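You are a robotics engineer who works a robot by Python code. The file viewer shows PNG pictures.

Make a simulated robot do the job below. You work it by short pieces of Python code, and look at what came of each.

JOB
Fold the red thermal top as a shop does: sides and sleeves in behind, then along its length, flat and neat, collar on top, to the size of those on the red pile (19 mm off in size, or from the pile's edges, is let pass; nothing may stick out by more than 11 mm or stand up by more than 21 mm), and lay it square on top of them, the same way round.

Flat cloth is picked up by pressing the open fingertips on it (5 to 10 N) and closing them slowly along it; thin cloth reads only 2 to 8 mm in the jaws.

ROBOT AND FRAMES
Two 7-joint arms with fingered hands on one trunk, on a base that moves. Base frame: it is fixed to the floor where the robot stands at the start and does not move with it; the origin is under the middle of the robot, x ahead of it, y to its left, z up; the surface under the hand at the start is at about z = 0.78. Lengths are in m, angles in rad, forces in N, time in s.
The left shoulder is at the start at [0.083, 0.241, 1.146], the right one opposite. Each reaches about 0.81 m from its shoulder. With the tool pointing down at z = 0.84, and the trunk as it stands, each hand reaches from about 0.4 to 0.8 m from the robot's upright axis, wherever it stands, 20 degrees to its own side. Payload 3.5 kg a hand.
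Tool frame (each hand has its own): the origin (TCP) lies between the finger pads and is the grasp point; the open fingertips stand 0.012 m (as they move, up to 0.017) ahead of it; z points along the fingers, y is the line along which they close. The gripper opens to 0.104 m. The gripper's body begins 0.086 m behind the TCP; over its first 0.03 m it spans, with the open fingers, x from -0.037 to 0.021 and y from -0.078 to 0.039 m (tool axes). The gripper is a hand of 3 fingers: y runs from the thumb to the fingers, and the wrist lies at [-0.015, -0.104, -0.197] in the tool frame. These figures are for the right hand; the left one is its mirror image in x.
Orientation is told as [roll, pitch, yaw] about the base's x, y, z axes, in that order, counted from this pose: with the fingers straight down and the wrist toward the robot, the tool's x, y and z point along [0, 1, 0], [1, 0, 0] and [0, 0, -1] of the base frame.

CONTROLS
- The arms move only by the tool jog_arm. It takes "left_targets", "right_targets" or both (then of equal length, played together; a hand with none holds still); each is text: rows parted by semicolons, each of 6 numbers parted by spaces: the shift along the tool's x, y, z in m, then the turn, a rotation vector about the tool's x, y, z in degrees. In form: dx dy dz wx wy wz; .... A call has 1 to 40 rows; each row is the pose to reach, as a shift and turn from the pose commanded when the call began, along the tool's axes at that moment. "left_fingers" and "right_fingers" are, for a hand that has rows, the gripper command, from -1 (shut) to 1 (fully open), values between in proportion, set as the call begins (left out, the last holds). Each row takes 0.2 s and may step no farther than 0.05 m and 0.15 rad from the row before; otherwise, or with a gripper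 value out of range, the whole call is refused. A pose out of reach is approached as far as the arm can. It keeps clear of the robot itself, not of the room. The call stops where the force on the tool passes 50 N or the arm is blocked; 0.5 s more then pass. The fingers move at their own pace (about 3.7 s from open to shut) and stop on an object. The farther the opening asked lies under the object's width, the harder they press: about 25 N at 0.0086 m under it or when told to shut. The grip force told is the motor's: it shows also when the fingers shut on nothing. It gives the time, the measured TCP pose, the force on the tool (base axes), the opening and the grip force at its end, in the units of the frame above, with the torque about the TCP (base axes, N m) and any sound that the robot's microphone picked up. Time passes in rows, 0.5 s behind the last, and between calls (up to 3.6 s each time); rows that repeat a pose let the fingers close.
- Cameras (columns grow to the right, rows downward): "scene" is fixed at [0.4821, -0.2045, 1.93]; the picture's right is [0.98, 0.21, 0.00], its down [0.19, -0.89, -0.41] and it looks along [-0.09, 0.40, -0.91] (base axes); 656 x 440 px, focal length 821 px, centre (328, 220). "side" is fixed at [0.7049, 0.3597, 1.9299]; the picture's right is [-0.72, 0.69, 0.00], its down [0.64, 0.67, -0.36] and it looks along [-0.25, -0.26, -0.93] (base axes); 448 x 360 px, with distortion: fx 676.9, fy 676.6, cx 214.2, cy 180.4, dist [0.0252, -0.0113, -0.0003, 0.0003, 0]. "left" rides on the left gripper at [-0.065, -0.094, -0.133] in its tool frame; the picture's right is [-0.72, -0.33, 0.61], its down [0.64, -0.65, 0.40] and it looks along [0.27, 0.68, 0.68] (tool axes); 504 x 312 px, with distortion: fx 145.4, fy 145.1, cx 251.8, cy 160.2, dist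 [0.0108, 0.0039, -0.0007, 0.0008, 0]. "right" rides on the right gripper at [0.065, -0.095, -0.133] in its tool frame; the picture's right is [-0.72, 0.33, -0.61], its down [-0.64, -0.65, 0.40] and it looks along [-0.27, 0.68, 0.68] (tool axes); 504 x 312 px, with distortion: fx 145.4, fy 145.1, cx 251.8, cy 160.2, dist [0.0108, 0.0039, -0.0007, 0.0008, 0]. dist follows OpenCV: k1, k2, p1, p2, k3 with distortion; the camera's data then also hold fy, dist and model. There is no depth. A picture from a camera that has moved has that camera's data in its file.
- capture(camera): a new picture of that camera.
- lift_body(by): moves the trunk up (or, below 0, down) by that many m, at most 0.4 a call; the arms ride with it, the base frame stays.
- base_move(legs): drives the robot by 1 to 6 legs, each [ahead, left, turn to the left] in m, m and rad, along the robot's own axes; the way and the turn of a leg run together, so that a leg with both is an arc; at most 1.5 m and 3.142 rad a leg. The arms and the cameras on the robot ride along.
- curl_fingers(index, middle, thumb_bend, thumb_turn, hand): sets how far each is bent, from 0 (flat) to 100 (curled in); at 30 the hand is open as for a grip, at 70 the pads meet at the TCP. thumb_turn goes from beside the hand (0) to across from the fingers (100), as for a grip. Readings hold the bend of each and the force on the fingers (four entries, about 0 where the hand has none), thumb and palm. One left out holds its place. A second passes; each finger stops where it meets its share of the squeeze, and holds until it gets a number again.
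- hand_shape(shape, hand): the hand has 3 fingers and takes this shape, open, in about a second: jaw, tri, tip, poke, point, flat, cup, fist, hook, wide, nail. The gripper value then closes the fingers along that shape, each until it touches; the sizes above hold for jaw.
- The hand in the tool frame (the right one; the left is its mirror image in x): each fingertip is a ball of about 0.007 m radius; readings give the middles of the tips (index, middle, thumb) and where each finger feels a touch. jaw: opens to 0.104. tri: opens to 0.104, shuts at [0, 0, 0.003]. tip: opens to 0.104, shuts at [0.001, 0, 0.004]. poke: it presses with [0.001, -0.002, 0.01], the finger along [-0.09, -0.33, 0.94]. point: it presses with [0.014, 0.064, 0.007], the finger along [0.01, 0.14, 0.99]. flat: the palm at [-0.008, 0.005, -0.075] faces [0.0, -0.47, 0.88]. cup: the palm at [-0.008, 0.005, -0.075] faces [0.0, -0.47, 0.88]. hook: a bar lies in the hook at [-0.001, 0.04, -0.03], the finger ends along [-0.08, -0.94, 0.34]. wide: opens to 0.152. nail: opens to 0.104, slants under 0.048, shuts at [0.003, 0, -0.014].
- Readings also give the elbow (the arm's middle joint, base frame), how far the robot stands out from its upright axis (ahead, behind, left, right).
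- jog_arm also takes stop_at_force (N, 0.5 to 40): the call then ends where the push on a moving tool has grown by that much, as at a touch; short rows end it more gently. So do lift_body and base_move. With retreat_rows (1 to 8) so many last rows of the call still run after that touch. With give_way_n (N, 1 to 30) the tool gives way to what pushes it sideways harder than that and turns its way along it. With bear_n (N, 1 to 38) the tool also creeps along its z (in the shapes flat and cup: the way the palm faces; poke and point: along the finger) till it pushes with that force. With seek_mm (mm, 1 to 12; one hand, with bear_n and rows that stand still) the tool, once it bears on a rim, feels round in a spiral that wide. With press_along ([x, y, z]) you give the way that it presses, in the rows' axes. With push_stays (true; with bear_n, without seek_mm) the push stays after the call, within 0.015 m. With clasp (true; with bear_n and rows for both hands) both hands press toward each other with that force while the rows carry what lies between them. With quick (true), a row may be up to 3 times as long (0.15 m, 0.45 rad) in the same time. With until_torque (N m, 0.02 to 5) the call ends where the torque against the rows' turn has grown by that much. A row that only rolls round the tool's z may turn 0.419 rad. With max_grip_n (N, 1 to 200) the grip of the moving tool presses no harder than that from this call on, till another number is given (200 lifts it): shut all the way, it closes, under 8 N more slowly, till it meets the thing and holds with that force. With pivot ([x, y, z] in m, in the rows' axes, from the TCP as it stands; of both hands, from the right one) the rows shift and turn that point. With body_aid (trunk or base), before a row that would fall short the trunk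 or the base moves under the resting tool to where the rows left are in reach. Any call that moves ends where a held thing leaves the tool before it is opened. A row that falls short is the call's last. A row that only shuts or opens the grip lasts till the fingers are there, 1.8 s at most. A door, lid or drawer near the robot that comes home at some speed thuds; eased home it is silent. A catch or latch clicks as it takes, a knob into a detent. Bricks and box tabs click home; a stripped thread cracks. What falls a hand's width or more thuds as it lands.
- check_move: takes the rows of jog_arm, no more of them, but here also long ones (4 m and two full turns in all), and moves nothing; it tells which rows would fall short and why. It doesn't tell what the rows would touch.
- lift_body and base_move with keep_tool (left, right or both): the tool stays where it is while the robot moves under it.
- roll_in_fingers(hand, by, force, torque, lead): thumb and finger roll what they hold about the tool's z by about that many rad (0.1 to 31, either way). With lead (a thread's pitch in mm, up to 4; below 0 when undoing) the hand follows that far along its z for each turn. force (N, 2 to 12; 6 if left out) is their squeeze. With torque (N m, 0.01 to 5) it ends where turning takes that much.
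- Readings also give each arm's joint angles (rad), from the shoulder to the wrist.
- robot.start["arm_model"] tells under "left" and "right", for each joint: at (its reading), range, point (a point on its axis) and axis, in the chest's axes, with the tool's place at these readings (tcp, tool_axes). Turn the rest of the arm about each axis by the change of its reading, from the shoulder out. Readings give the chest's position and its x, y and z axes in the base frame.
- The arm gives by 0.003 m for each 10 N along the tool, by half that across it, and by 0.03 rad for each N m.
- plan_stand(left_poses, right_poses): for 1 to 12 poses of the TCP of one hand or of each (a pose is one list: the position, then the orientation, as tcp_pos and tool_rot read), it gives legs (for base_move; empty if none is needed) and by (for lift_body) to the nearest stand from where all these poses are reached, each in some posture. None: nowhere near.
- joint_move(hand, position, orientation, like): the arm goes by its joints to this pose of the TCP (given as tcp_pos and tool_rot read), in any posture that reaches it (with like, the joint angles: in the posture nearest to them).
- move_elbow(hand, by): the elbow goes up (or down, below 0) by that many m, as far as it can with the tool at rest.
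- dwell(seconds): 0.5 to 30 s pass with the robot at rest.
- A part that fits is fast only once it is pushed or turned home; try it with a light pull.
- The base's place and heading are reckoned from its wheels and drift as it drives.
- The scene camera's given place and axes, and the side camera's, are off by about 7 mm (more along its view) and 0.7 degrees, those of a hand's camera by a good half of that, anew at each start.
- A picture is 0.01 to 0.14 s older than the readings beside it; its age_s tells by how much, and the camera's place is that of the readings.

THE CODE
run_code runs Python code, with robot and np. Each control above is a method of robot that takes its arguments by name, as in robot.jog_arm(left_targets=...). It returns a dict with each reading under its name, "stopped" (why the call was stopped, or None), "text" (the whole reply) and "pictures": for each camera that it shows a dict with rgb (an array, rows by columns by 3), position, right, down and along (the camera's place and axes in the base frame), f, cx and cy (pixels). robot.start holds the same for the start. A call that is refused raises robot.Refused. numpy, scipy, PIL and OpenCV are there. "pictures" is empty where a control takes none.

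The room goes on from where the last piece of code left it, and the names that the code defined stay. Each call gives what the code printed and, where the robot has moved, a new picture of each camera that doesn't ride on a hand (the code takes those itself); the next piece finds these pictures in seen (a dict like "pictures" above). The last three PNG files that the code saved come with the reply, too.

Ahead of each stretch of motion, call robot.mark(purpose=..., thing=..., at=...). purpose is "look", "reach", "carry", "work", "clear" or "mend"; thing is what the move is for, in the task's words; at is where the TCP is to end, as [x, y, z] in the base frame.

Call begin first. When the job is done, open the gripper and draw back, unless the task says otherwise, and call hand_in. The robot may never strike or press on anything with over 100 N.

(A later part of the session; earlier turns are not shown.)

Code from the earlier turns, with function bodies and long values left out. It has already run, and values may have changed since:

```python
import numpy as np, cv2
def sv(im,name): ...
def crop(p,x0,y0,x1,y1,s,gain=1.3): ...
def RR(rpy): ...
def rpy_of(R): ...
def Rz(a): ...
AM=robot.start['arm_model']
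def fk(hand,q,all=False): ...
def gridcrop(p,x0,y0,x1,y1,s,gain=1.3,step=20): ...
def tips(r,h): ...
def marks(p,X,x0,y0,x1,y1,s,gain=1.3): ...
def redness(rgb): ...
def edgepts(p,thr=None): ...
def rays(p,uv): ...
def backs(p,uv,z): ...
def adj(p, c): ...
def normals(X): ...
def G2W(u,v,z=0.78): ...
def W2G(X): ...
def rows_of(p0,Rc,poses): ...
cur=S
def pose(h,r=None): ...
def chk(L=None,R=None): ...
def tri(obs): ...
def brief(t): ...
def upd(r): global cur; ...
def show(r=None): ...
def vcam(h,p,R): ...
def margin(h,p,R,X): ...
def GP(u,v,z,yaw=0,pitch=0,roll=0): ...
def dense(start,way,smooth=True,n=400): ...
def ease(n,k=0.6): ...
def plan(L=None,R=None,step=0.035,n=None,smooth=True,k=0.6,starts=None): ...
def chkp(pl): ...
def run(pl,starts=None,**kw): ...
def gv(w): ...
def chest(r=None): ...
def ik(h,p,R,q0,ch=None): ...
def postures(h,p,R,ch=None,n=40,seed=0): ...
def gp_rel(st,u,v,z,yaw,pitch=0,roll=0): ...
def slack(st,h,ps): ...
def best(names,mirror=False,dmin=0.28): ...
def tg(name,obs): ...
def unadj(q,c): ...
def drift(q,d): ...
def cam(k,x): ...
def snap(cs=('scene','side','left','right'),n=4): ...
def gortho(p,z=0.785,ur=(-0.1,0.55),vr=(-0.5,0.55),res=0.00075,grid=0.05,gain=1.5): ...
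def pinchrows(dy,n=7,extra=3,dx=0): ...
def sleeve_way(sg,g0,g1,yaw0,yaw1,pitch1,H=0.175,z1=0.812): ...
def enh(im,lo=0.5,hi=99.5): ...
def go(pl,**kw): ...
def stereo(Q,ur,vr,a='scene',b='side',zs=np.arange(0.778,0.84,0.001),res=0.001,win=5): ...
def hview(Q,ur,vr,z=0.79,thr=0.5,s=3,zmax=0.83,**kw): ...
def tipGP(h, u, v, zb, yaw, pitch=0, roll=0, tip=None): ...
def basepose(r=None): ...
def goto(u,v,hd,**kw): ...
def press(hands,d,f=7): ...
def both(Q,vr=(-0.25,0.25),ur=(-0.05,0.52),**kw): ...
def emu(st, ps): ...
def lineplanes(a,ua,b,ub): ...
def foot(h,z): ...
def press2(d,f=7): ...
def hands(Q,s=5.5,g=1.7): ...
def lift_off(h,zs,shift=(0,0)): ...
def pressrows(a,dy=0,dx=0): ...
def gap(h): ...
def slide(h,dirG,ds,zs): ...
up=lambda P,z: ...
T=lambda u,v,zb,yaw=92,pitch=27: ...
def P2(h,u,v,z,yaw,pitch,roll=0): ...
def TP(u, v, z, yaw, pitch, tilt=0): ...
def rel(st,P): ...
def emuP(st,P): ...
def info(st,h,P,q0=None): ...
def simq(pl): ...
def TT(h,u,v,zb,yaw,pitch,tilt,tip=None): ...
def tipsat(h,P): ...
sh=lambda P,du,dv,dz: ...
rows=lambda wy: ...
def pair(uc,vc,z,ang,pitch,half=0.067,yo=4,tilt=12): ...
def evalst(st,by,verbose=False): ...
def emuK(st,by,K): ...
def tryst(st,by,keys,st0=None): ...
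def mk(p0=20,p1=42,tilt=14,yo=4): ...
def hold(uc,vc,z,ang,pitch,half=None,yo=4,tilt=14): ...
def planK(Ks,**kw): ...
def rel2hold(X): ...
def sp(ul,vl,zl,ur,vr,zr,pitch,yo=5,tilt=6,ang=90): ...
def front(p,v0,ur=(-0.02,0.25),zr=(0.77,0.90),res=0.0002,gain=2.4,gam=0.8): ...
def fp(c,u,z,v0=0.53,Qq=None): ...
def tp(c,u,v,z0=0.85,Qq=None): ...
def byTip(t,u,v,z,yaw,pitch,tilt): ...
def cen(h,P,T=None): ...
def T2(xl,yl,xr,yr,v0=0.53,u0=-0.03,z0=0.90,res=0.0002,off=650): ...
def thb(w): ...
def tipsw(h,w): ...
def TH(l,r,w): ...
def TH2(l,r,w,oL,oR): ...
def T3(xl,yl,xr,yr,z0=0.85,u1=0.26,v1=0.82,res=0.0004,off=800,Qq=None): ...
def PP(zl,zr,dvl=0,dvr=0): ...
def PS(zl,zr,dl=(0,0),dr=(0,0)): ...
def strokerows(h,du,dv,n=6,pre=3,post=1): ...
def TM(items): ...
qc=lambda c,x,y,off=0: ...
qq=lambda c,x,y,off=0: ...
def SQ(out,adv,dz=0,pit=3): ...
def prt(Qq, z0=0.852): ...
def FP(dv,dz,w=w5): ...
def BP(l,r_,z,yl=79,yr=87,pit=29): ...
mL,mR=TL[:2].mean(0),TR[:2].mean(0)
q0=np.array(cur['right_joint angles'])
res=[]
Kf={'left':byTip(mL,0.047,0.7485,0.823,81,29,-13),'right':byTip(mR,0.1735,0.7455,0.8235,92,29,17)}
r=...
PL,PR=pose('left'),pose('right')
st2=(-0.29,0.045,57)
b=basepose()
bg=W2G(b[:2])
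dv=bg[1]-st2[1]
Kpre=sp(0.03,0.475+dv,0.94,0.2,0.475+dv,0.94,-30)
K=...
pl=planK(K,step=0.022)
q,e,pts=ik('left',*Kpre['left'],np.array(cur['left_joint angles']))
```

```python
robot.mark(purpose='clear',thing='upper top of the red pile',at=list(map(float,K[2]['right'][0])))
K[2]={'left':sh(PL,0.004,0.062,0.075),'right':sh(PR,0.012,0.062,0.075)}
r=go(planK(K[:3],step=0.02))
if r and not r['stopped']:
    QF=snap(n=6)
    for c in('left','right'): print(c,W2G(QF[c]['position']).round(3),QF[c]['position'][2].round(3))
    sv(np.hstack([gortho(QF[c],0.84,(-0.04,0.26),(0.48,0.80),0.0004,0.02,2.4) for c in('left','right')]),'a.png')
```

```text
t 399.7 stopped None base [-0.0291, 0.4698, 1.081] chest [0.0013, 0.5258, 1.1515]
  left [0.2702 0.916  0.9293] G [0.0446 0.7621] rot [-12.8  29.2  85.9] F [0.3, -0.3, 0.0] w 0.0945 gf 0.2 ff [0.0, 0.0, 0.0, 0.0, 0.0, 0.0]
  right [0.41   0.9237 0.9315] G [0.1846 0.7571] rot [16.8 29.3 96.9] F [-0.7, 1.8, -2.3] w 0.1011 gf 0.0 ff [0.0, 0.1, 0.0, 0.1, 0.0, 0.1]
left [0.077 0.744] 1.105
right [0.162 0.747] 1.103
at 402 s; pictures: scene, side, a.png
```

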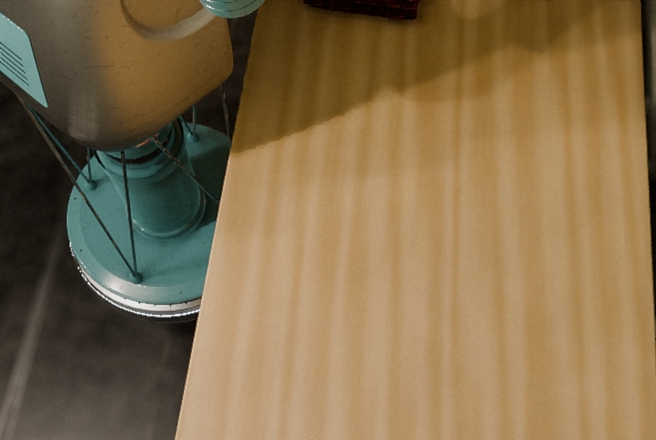

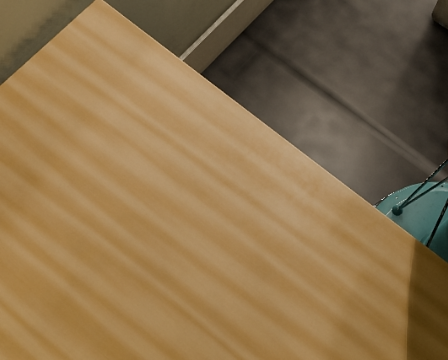

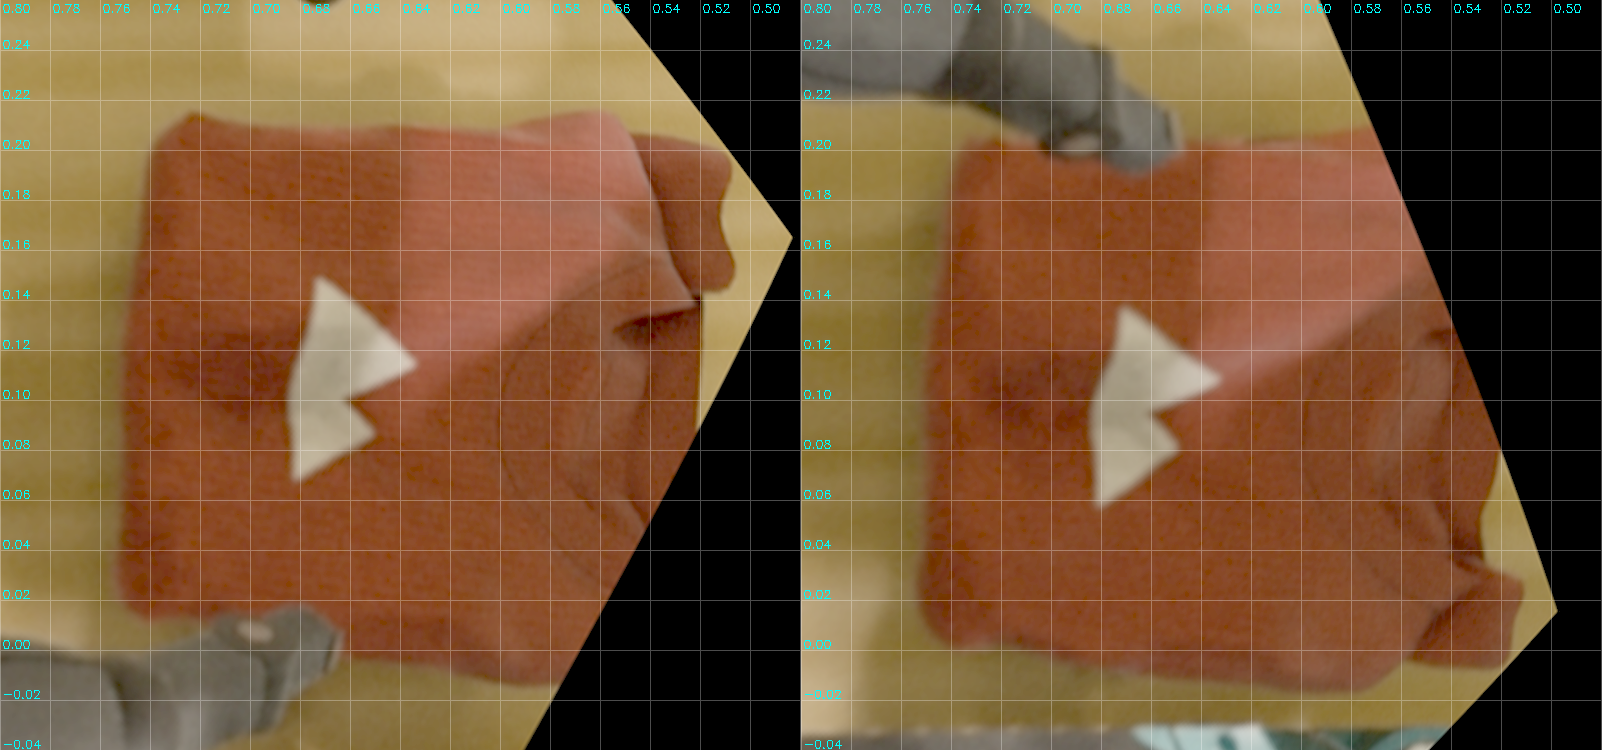

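```python
robot.mark(purpose='reach',thing='collar end of the red thermal top',at=list(map(float,G2W(0.2,0.475,0.9))))
pl=planK([Kpre],step=0.03); print(len(pl['left']))
r=go(pl,left_fingers=gv(0.016),right_fingers=gv(0.016))
print('left elbow',W2G(np.array(cur['left_elbow'])))
if r and not r['stopped']:
    goto(*st2)
    Kf=sp(0.03,0.475,0.90,0.19,0.475,0.90,-34,yo=6,tilt=8)
    r=go(planK([Kf],step=0.015))
    Q=snap(n=10)
    sv(np.vstack([front(Q[c],0.52,(-0.03,0.25),(0.77,0.90),gain=3.0) for c in('left','right')]),'a.png')
```

```text
11
t 405.2 stopped None base [-0.0292, 0.4699, 1.081] chest [0.0013, 0.5261, 1.151]
  left [0.2547 0.9277 0.9403] G [0.0303 0.7752] rot [ -6.  -30.   90.4] F [-0.1, 1.2, -0.2] w 0.0155 gf 0.1 ff [0.0, 0.0, 0.0, 0.0, 0.1, 0.0]
  right [0.4235 0.9438 0.9394] G [0.1998 0.7759] rot [  6.2 -30.   99.9] F [0.0, 0.0, -1.3] w 0.0152 gf 0.1 ff [0.1, 0.0, 0.1, 0.0, 0.0, 0.1]
left elbow [-0.23495357  0.75949379]
t 407.5 stopped None base [0.0012, 0.1699, 1.082] chest [0.031, 0.2259, 1.151]
  left [0.2825 0.6283 0.9401] G [0.0307 0.4745] rot [ -5.9 -29.9  90.6] F [-0.3, 1.2, 0.0] w 0.0155 gf 0.0 ff [0.0, 0.1, 0.0, 0.0, 0.1, 0.1]
  right [0.4517 0.6448 0.9394] G [0.2007 0.4755] rot [  6.2 -29.9 100.1] F [-0.4, 0.4, -0.7] w 0.0152 gf 0.0 ff [0.0, 0.1, 0.0, 0.1, 0.0, 0.0]
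base G [-0.291  0.044] 56.9
t 409.3 stopped None base [0.0024, 0.1671, 1.087] chest [0.0309, 0.2256, 1.1513]
  left [0.2815 0.6296 0.8999] G [0.0299 0.4759] rot [ -7.9 -34.   89. ] F [-0.2, 1.5, 0.1] w 0.0155 gf 0.0 ff [0.1, 0.1, 0.0, 0.1, 0.1, 0.0]
  right [0.4398 0.6441 0.8997] G [0.1888 0.4759] rot [  7.9 -34.1 101.1] F [0.0, -0.4, -1.2] w 0.0152 gf 0.1 ff [0.0, 0.1, 0.0, 0.1, 0.0, 0.0]
at 409 s; pictures: scene, side, a.png
```

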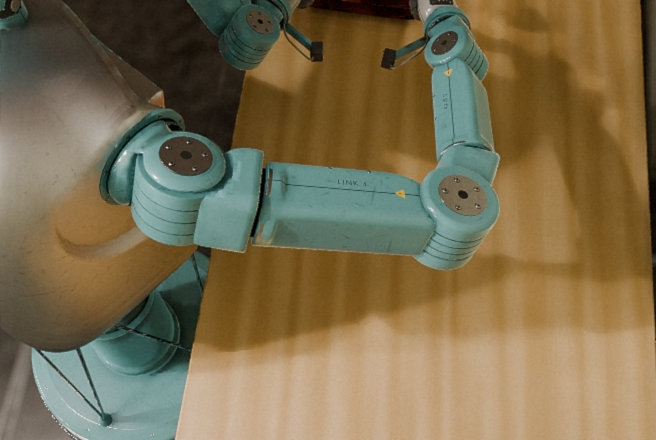

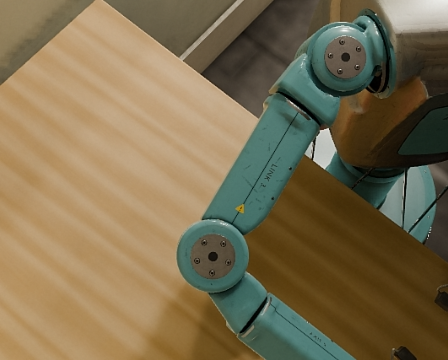

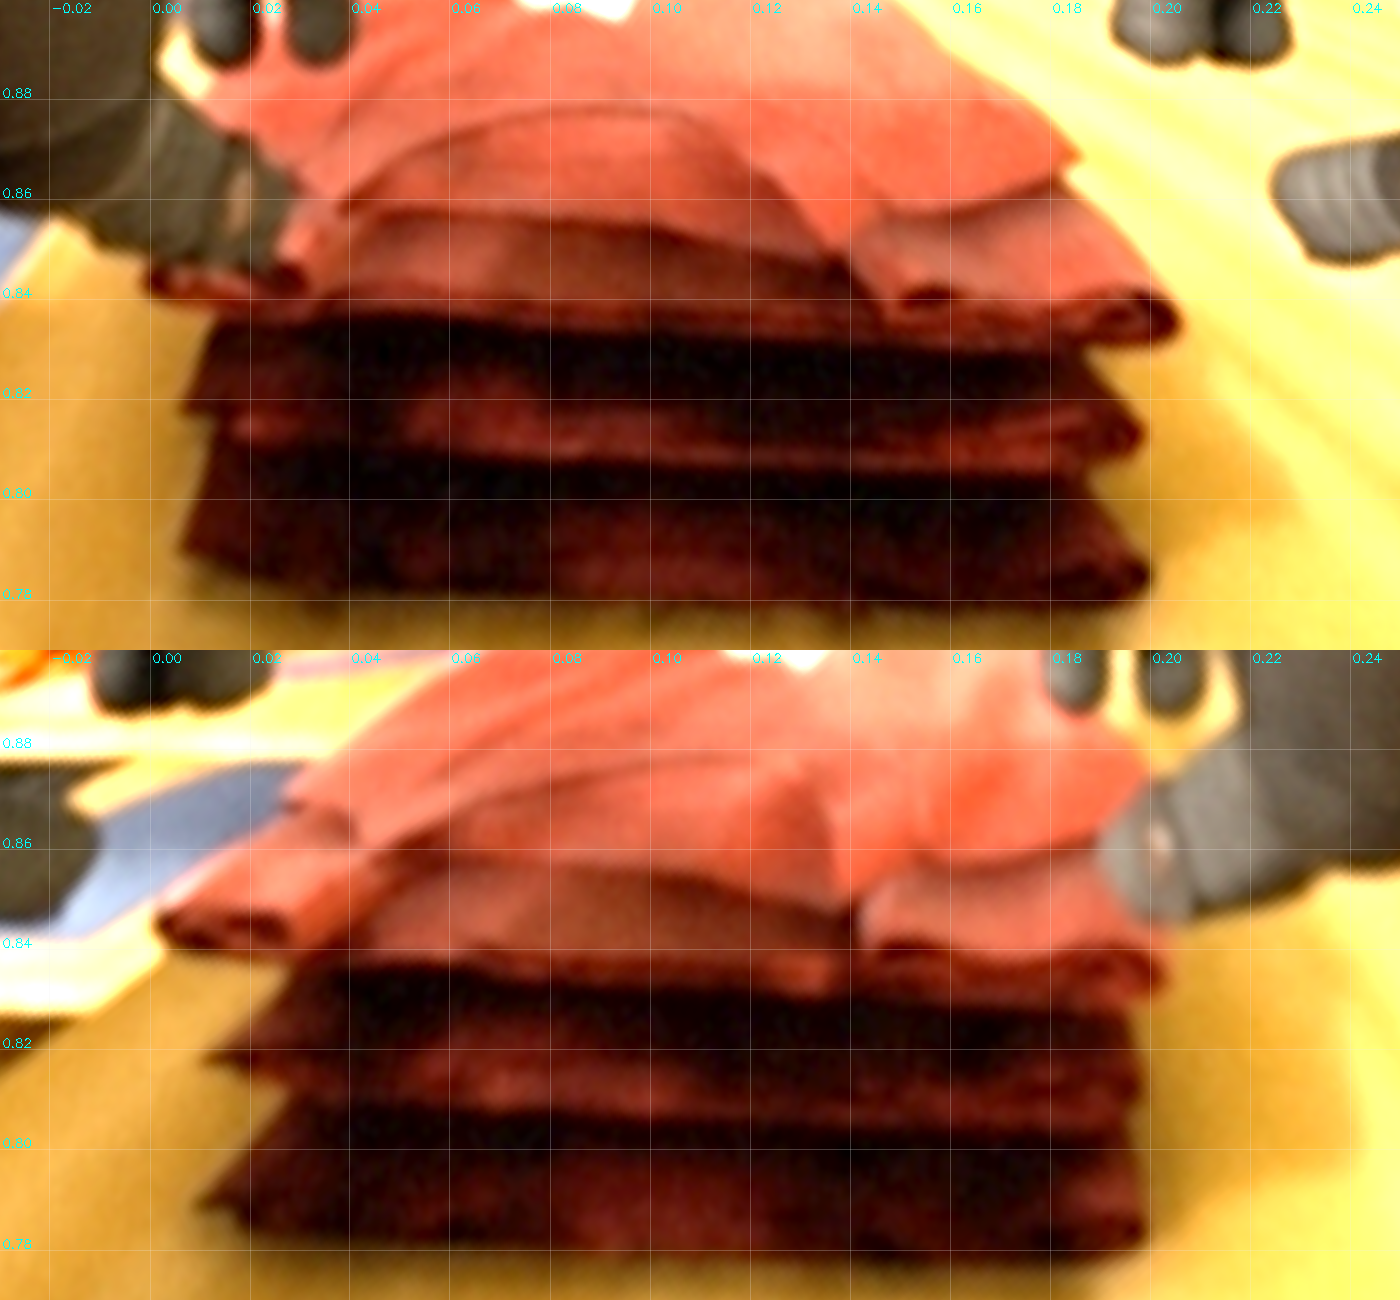

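```python
F={'bottom L':(177,547,195,1203),'bottom R':(1153,573,1147,1227),'upper L':(183,410,205,1057),'upper R':(1145,433,1143,1082),'our L':(143,285,155,922),'our R':(1184,322,1168,980),'Lflap':(305,280,290,930),'Rflap':(895,305,865,950),'R tip':(835,255,838,902),'L tip':(338,210,365,853),'R sh':(1085,155,1150,770),'print':(625,22,805,672),'L sh':(0,0,0,0)}
for k,v in F.items():
    if v[0]: print(k,T2(*v,v0=0.52))
for c in('left','right'): print(c,W2G(Q[c]['position']).round(3),Q[c]['position'][2].round(3))
sv(np.vstack([front(Q[c],0.72,(-0.06,0.28),(0.83,0.92),res=0.00025,gain=1.6) for c in('left','right')]),'a.png')
sv(np.hstack([gortho(Q[c],0.838,(-0.04,0.26),(0.47,0.66),0.0003,0.02,2.4) for c in('left','right')]),'b.png')
```

```text
bottom L (array([0.0033, 0.528 ]), np.float64(0.7832), np.float64(0.3))
bottom R (array([0.1988, 0.5172]), np.float64(0.7874), np.float64(0.2))
upper L (array([0.0044, 0.5289]), np.float64(0.812), np.float64(0.1))
upper R (array([0.1985, 0.5193]), np.float64(0.814), np.float64(0.1))
our L (array([-0.0023,  0.5236]), np.float64(0.8422), np.float64(0.7))
our R (array([0.202 , 0.5129]), np.float64(0.8393), np.float64(0.4))
Lflap (array([0.0318, 0.5142]), np.float64(0.8474), np.float64(0.0))
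Rflap (array([0.144 , 0.5086]), np.float64(0.8464), np.float64(0.3))
R tip (array([0.1374, 0.5214]), np.float64(0.8485), np.float64(0.2))
L tip (array([0.0365, 0.531 ]), np.float64(0.8531), np.float64(0.3))
R sh (array([0.2065, 0.5529]), np.float64(0.8578), np.float64(1.7))
print (array([0.1145, 0.6336]), np.float64(0.8575), np.float64(0.1))
left [0.059 0.311] 0.965
right [0.161 0.318] 0.964
at 409 s; pictures: a.png, b.png
```

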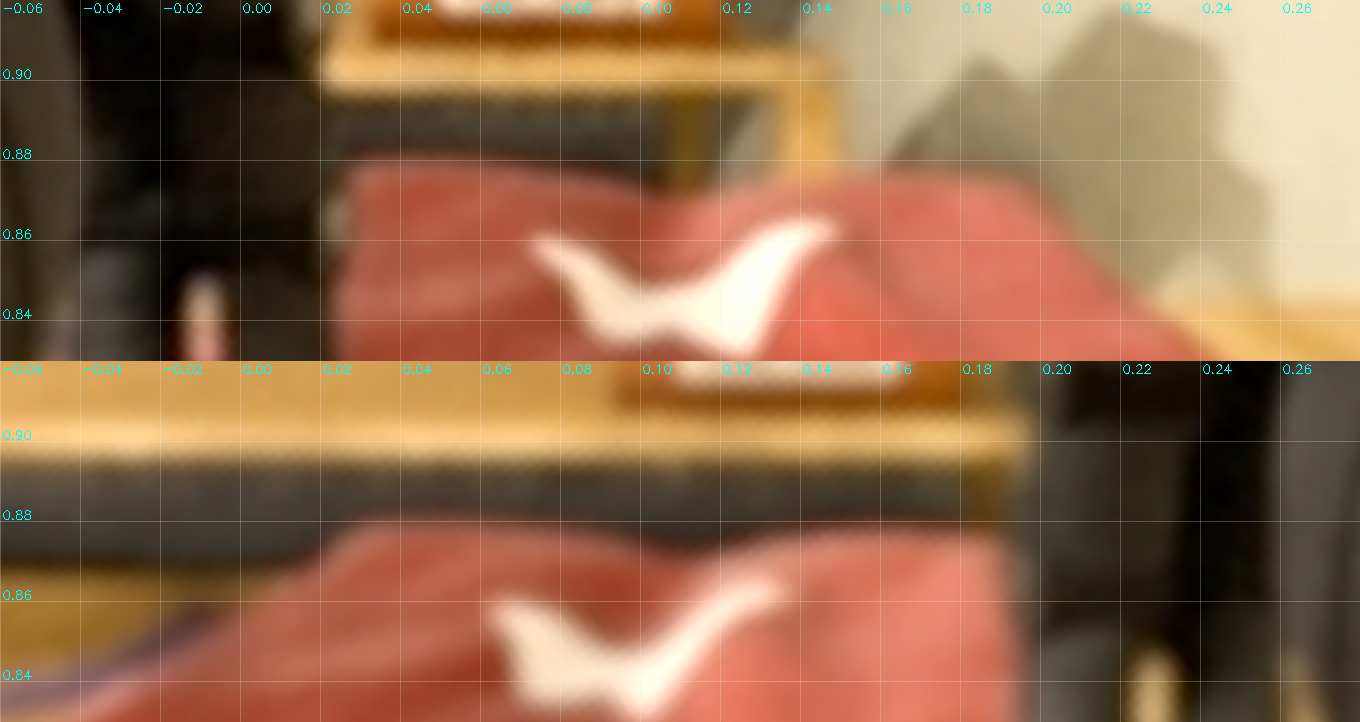

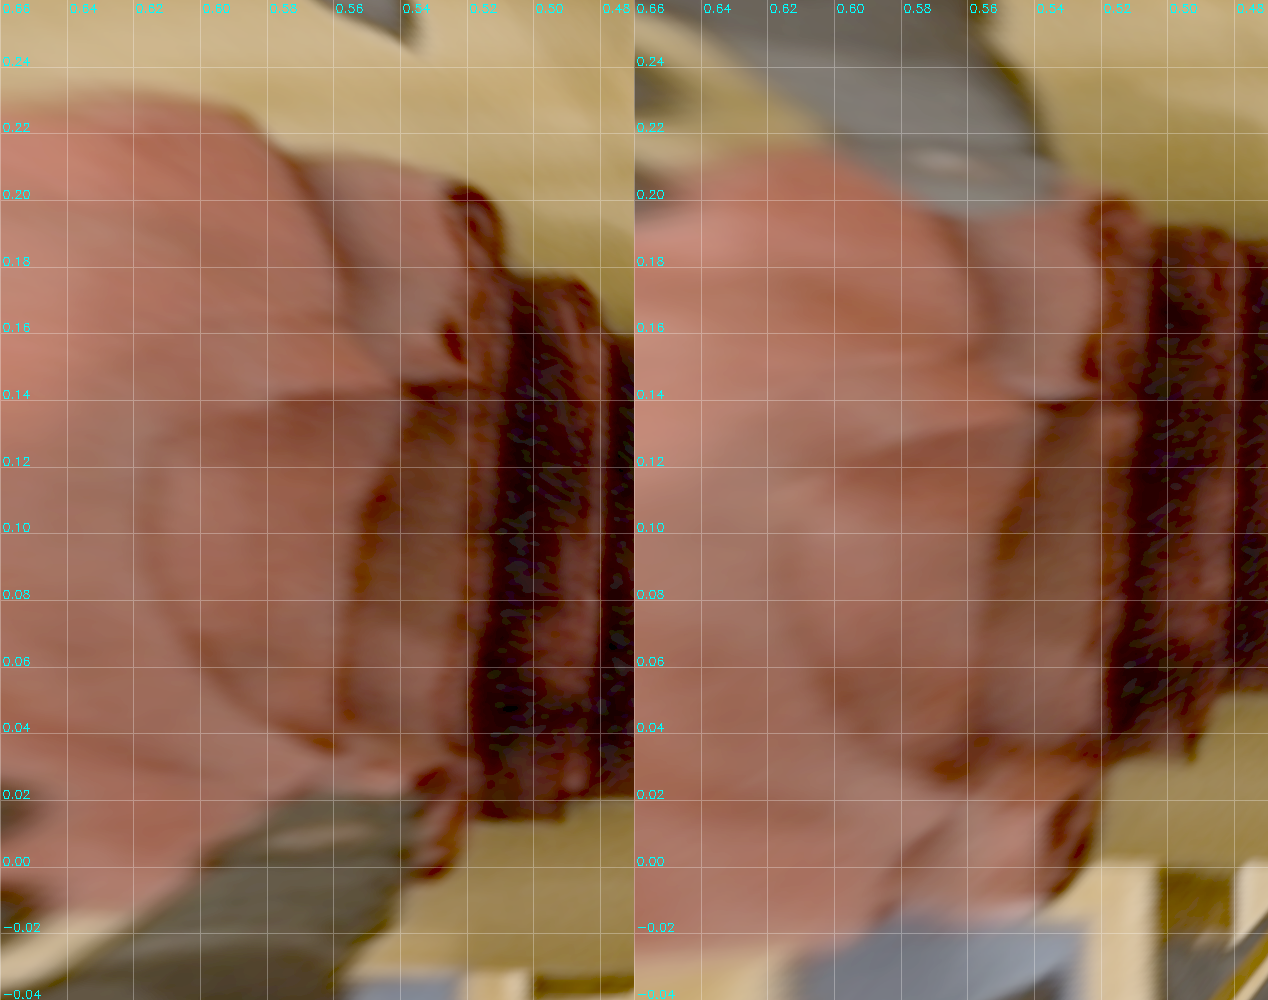

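```python
w6=0.032
oL5=(80,-3,-4); oR5=(95,-3,4)
def ST(z,dv=0): return TH2((0.017,0.531+dv,z),(0.170,0.524+dv,z),w6,oL5,oR5)
K=[TH2((0.02,0.50,0.89),(0.178,0.495,0.89),w6,(82,-16,-6),(95,-16,6)),ST(0.876,-0.002),ST(0.853)]
pl=planK(K,step=0.014); print(len(pl['left']),chkp(pl))
for h,c in (('left',[-0.065,-0.094,-0.133]),('right',[0.065,-0.095,-0.133])):
    P=K[-1][h]; x=P[0]+P[1]@np.array(c); print(h,'cam',W2G(x).round(3),x[2].round(3),cen(h,P,tipsw(h,w6)))
```

```text
14 every row is in reach
left cam [0.058 0.445] 0.989 [([0.031, 0.576], 0.855), ([0.014, 0.579], 0.853), ([0.017, 0.531], 0.853)]
right cam [0.122 0.441] 0.989 [([0.16, 0.57], 0.855), ([0.177, 0.572], 0.853), ([0.17, 0.524], 0.853)]
at 409 s; pictures: scene, side
```

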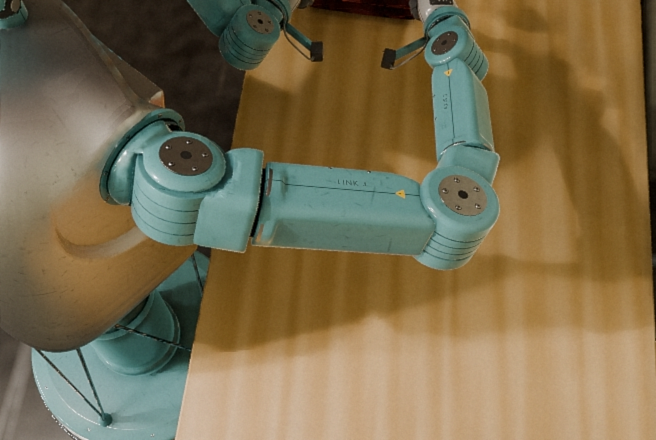

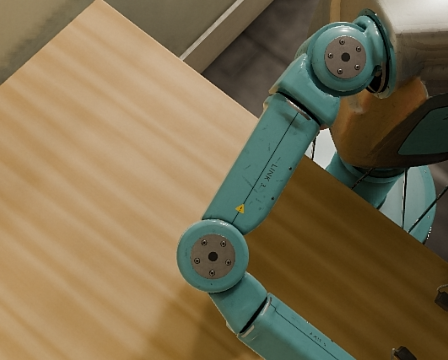

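```python
oL5=(80,-6,-4); oR5=(95,-6,4)
K=[TH2((0.02,0.50,0.89),(0.178,0.495,0.89),w6,(82,-18,-6),(95,-18,6)),ST(0.875,-0.002),ST(0.852)]
robot.mark(purpose='work',thing='top half of the red thermal top',at=list(map(float,K[-1]['right'][0])))
r=go(planK(K,step=0.014),left_fingers=gv(w6),right_fingers=gv(w6))
z6='; '.join(['0 0 0 0 0 0']*6)
r=upd(robot.jog_arm(left_targets=z6,right_targets=z6,bear_n=7)); show()
print(cen('left',pose('left')),cen('right',pose('right')))
Q0=snap(n=4)
r=upd(robot.jog_arm(left_targets=strokerows('left',0.004,-0.009,n=4,pre=0,post=2),right_targets=strokerows('right',0.001,-0.008,n=4,pre=0,post=2),left_fingers=gv(0.013),right_fingers=gv(0.013),bear_n=7)); show()
print(cen('left',pose('left')),cen('right',pose('right')))
Q=snap(n=4)
sv(np.hstack([gortho(Q0[c],0.846,(-0.04,0.26),(0.48,0.80),0.0004,0.02,2.4) for c in('left','right')]),'a.png')
sv(np.hstack([gortho(Q[c],0.846,(-0.04,0.26),(0.48,0.80),0.0004,0.02,2.4) for c in('left','right')]),'b.png')
```

```text
t 412.3 stopped None base [0.0024, 0.1671, 1.087] chest [0.0311, 0.2259, 1.15]
  left [0.2655 0.7069 0.8572] G [0.021  0.5543] rot [-4.2 -6.3 85.6] F [-0.5, 0.8, 0.9] w 0.0307 gf 0.1 ff [0.0, 0.1, 0.0, 0.0, 0.0, 0.0]
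  right [0.4133 0.713  0.8579] G [0.1687 0.5469] rot [  4.2  -6.  100.6] F [0.2, 0.9, -1.2] w 0.0304 gf 0.2 ff [0.0, 0.0, 0.1, 0.0, 0.0, 0.1]
t 414.0 stopped None base [0.0024, 0.1671, 1.087] chest [0.0305, 0.2249, 1.1502]
  left [0.2663 0.7066 0.853 ] G [0.0217 0.5539] rot [-4.4 -6.2 85.5] F [-0.5, -0.2, 6.6] w 0.0325 gf 0.1 ff [0.0, 0.0, 0.0, 0.1, 0.0, 0.1]
  right [0.4127 0.7141 0.8526] G [0.1682 0.5481] rot [  4.   -6.2 100.5] F [0.1, -1.3, 6.6] w 0.0341 gf 0.0 ff [0.0, 0.0, 0.1, 0.0, 0.0, 0.0]
left_mean force [-0.37, 0.0, 4.41]
right_mean force [0.19, 0.22, 4.24]
[([0.032, 0.575], 0.852), ([0.015, 0.579], 0.851), ([0.018, 0.531], 0.847)] [([0.16, 0.571], 0.853), ([0.177, 0.572], 0.85), ([0.171, 0.524], 0.846)]
t 415.9 stopped None base [0.0024, 0.1671, 1.087] chest [0.0303, 0.2254, 1.1502]
  left [0.2707 0.6995 0.8499] G [0.0255 0.5464] rot [-4.2 -6.5 85.6] F [-1.7, 2.4, 6.7] w 0.0077 gf 1.6 ff [0.0, 0.0, 0.0, 0.0, 0.1, 0.0]
  right [0.4133 0.708  0.85  ] G [0.1682 0.542 ] rot [  4.   -6.4 100.6] F [-1.0, 1.8, 6.2] w 0.0096 gf 2.4 ff [0.0, 0.0, 0.1, 0.0, 0.0, 0.0]
left_mean force [-0.92, 2.04, 3.94]
right_mean force [-1.26, 2.28, 4.6]
[([0.032, 0.553], 0.848), ([0.016, 0.556], 0.847), ([0.024, 0.541], 0.848)] [([0.161, 0.55], 0.849), ([0.177, 0.556], 0.848), ([0.168, 0.534], 0.848)]
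at 416 s; pictures: scene, side, a.png, b.png
```

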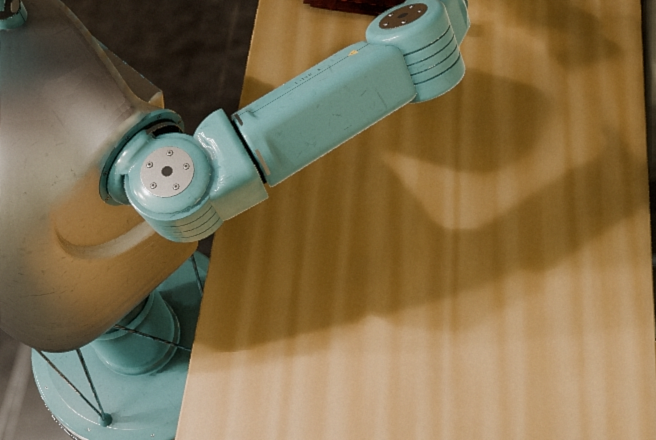

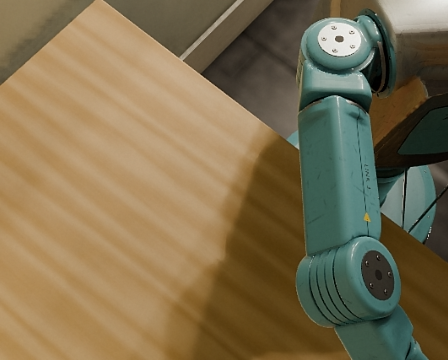

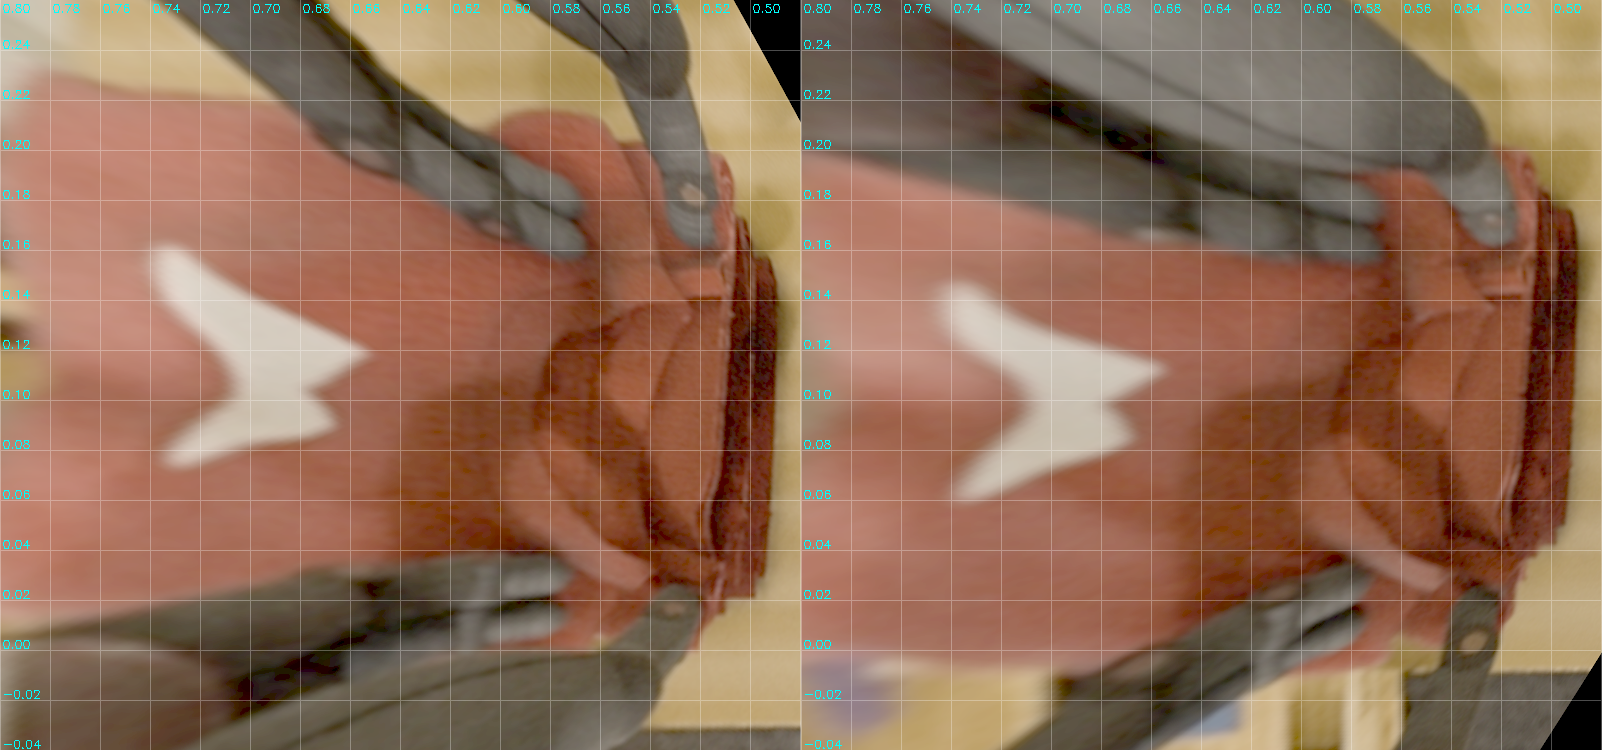

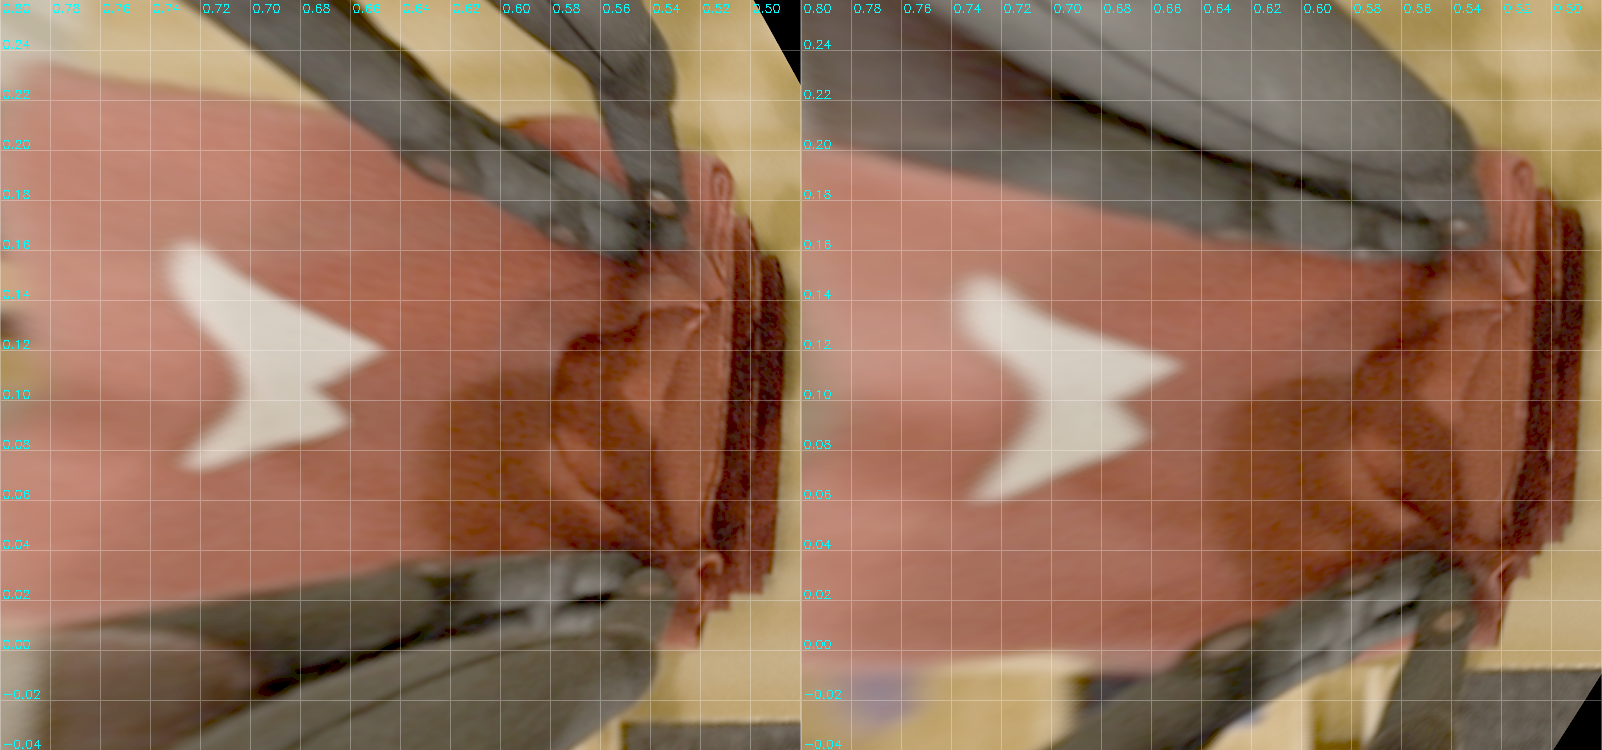

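```python
PL,PR=pose('left'),pose('right')
robot.mark(purpose='clear',thing='red thermal top',at=list(map(float,sh(PR,0,0,0.04)[0])))
r=go(planK([{'left':sh(PL,0.001,-0.002,0.007),'right':sh(PR,0,-0.002,0.007)}],n=2))
print(gap('left'),gap('right'))
Q1=snap(n=4)
sv(np.hstack([gortho(Q1[c],0.846,(-0.04,0.26),(0.48,0.80),0.0004,0.02,2.4) for c in('left','right')]),'a.png')
```

```text
t 416.8 stopped None base [0.0025, 0.1671, 1.087] chest [0.0311, 0.2258, 1.1499]
  left [0.2728 0.6972 0.8541] G [0.0273 0.544 ] rot [-4.2 -6.3 85.5] F [-0.3, 0.8, 0.7] w 0.0056 gf 0.3 ff [0.0, 0.0, 0.0, 0.0, 0.1, 0.1]
  right [0.4142 0.7043 0.8531] G [0.1688 0.5382] rot [  4.1  -6.1 100.6] F [-0.7, 0.8, 0.5] w 0.0074 gf 0.1 ff [0.1, 0.0, 0.0, 0.0, 0.0, 0.0]
[0.0198 0.0231] [0.022  0.0264]
at 417 s; pictures: scene, side, a.png
```

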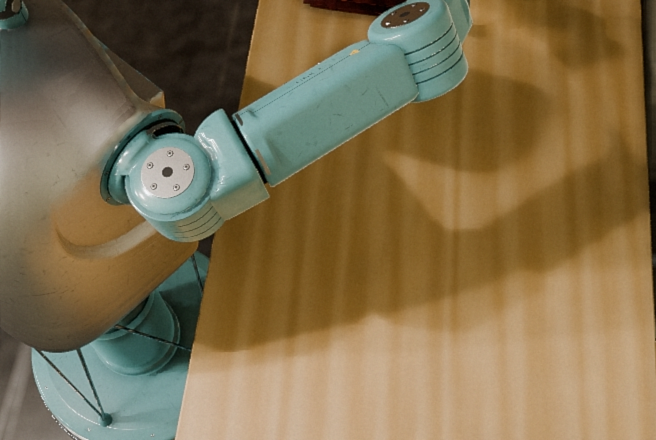

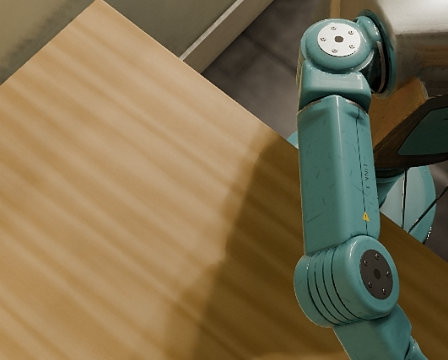

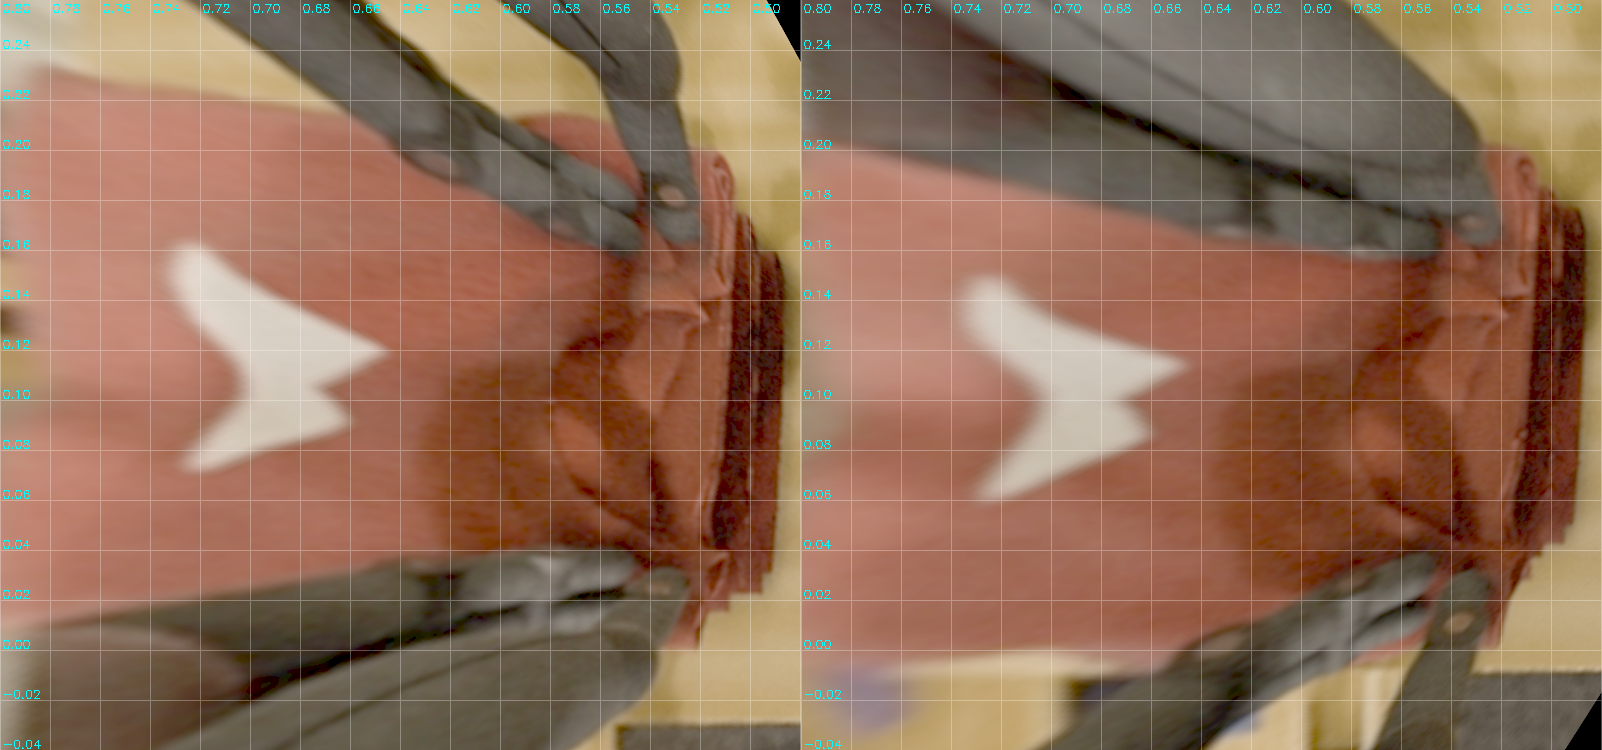

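```python
PL,PR=pose('left'),pose('right')
w7=0.024
iLw,iRw=tipsw('left',w7)[0],tipsw('right',w7)[0]
def SS(ul,ur,dz=0): return {'left':byTip(iLw,ul,0.600,0.848+dz,84,-2,-10),'right':byTip(iRw,ur,0.585,0.850+dz,86,-2,10)}
K=[{'left':sh(PL,0,0,0.016),'right':sh(PR,0,0,0.016)},SS(-0.018,0.217,0.035),SS(-0.026,0.225,0.004)]
pl=planK(K,step=0.012); print(len(pl['left']),chkp(pl),chkp(planK(K+[SS(0.005,0.205)],step=0.012)))
for k in K[1:]+[SS(0.005,0.205)]: print(cen('left',k['left'],tipsw('left',w7)),cen('right',k['right'],tipsw('right',w7)))
robot.mark(purpose='reach',thing='shoulders of the red thermal top',at=list(map(float,K[-1]['right'][0])))
r=go(pl,left_fingers=gv(w7),right_fingers=gv(w7))
print(cen('left',pose('left')),cen('right',pose('right')))
Q=snap(n=6)
for c in('left','right'): print(c,W2G(Q[c]['position']).round(3),Q[c]['position'][2].round(3))
sv(np.hstack([gortho(Q[c],0.846,(-0.04,0.26),(0.48,0.80),0.0004,0.02,2.4) for c in('left','right')]),'a.png')
```

```text
10 every row is in reach every row is in reach
[([-0.018, 0.6], 0.883), ([-0.035, 0.602], 0.88), ([-0.028, 0.562], 0.882)] [([0.217, 0.585], 0.885), ([0.234, 0.584], 0.882), ([0.22, 0.546], 0.884)]
[([-0.026, 0.6], 0.852), ([-0.043, 0.602], 0.849), ([-0.036, 0.562], 0.851)] [([0.225, 0.585], 0.854), ([0.242, 0.584], 0.851), ([0.228, 0.546], 0.853)]
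[([0.005, 0.6], 0.848), ([-0.012, 0.602], 0.845), ([-0.005, 0.562], 0.847)] [([0.205, 0.585], 0.85), ([0.222, 0.584], 0.847), ([0.208, 0.546], 0.849)]
t 419.2 stopped None base [0.0024, 0.1671, 1.087] chest [0.0312, 0.2258, 1.1503]
  left [0.2077 0.7291 0.8537] G [-0.0346  0.5816] rot [-10.   -2.   88.9] F [0.4, 0.4, 0.4] w 0.0257 gf 0.0 ff [0.0, 0.1, 0.1, 0.0, 0.0, 0.0]
  right [0.4731 0.7366 0.8556] G [0.2304 0.565 ] rot [10.  -2.  91.2] F [-0.8, 1.0, -2.1] w 0.0242 gf 0.0 ff [0.0, 0.0, 0.1, 0.0, 0.1, 0.0]
[([-0.025, 0.6], 0.851), ([-0.043, 0.602], 0.849), ([-0.036, 0.562], 0.85)] [([0.225, 0.585], 0.854), ([0.241, 0.583], 0.85), ([0.228, 0.545], 0.852)]
left [-0.004  0.476] 0.996
right [0.184 0.471] 0.994
at 419 s; pictures: scene, side, a.png
```

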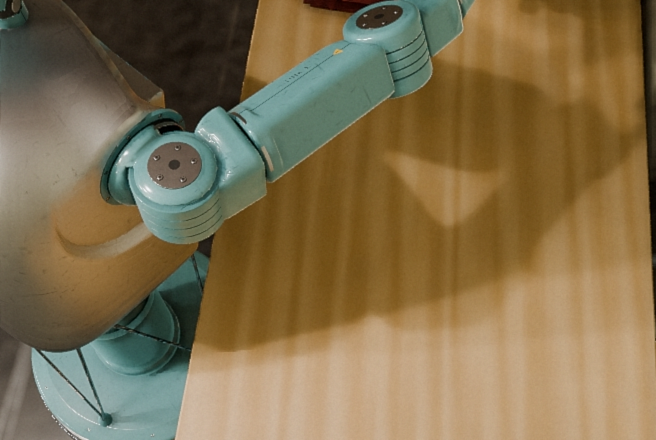

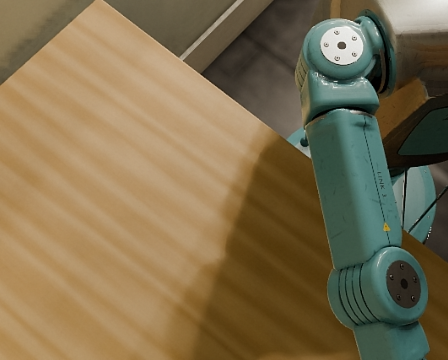

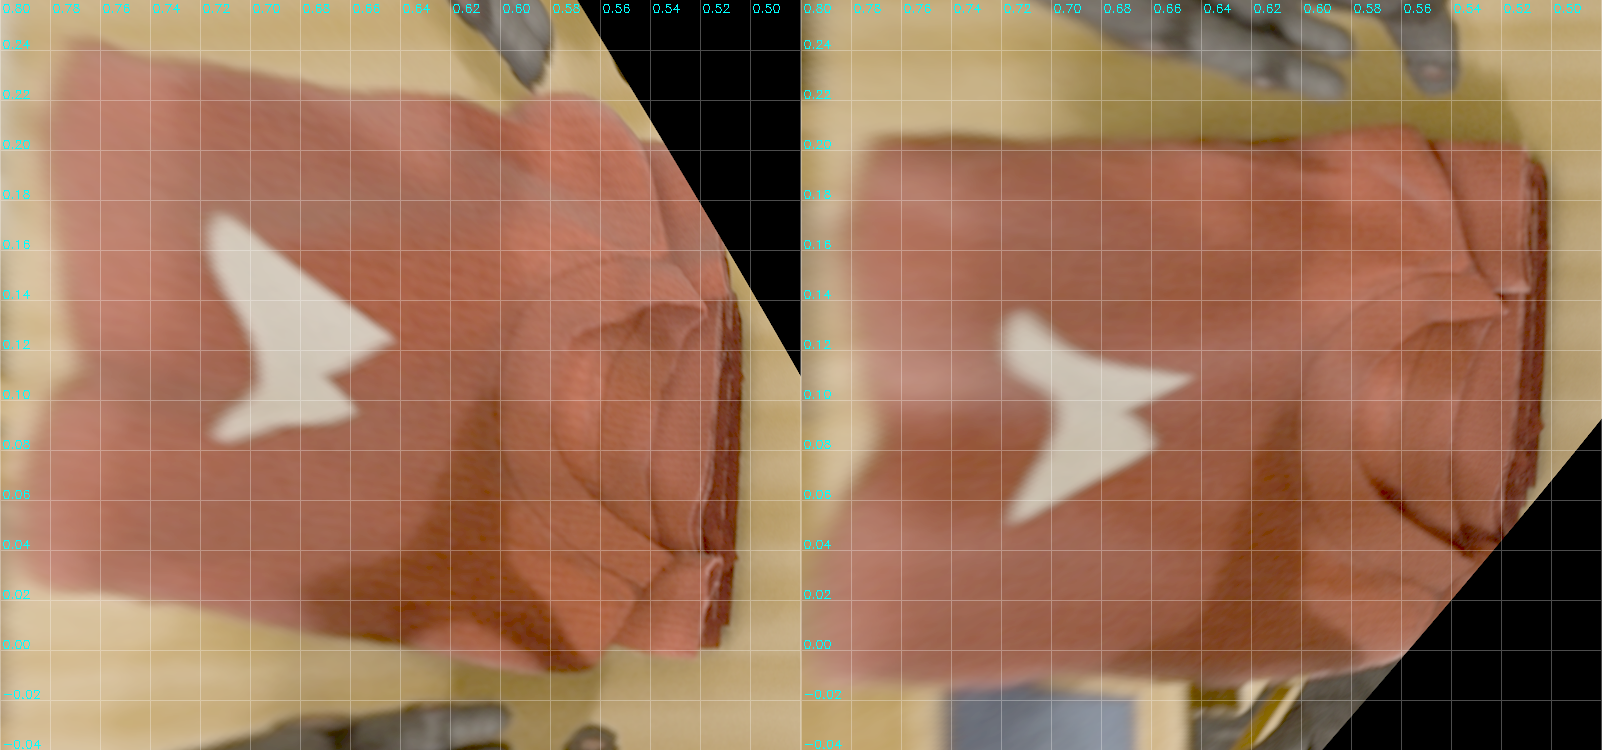

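```python
def SS2(ul,ur,dz=0,yl=93): return {'left':byTip(iLw,ul,0.609,0.8495+dz,yl,-2,-12),'right':byTip(iRw,ur,0.594,0.854+dz,84,-2,10)}
K=[SS2(-0.014,0.217,0,90),SS2(0.009,0.204)]
pl=planK(K,step=0.005); print(len(pl['left']),chkp(pl))
for k in K: print(cen('left',k['left']),cen('right',k['right']))
robot.mark(purpose='work',thing='shoulders of the red thermal top',at=list(map(float,K[-1]['right'][0])))
r=go(pl)
print(cen('left',pose('left')),cen('right',pose('right')))
Q=snap(n=6)
sv(np.hstack([gortho(Q[c],0.846,(-0.04,0.26),(0.48,0.80),0.0004,0.02,2.4) for c in('left','right')]),'a.png')
```

```text
12 every row is in reach
[([-0.013, 0.609], 0.849), ([-0.031, 0.609], 0.846), ([-0.02, 0.57], 0.847)] [([0.217, 0.594], 0.854), ([0.233, 0.592], 0.85), ([0.219, 0.554], 0.853)]
[([0.01, 0.609], 0.849), ([-0.008, 0.608], 0.846), ([0.006, 0.57], 0.847)] [([0.204, 0.594], 0.854), ([0.22, 0.592], 0.85), ([0.206, 0.554], 0.853)]
t 422.0 stopped None base [0.0024, 0.1671, 1.087] chest [0.0309, 0.2255, 1.1515]
  left [0.2447 0.7412 0.851 ] G [0.0034 0.5903] rot [-11.8  -1.7  98.3] F [-0.3, 0.3, 0.4] w 0.0257 gf 0.1 ff [0.0, 0.1, 0.1, 0.0, 0.1, 0.0]
  right [0.4504 0.7442 0.8557] G [0.2085 0.5746] rot [10.  -1.9 89.1] F [0.1, 0.7, -1.0] w 0.0242 gf 0.1 ff [0.1, 0.1, 0.1, 0.0, 0.0, 0.0]
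[([0.009, 0.61], 0.85), ([-0.008, 0.609], 0.846), ([0.006, 0.57], 0.847)] [([0.204, 0.595], 0.854), ([0.22, 0.592], 0.85), ([0.205, 0.555], 0.852)]
at 422 s; pictures: scene, side, a.png
```

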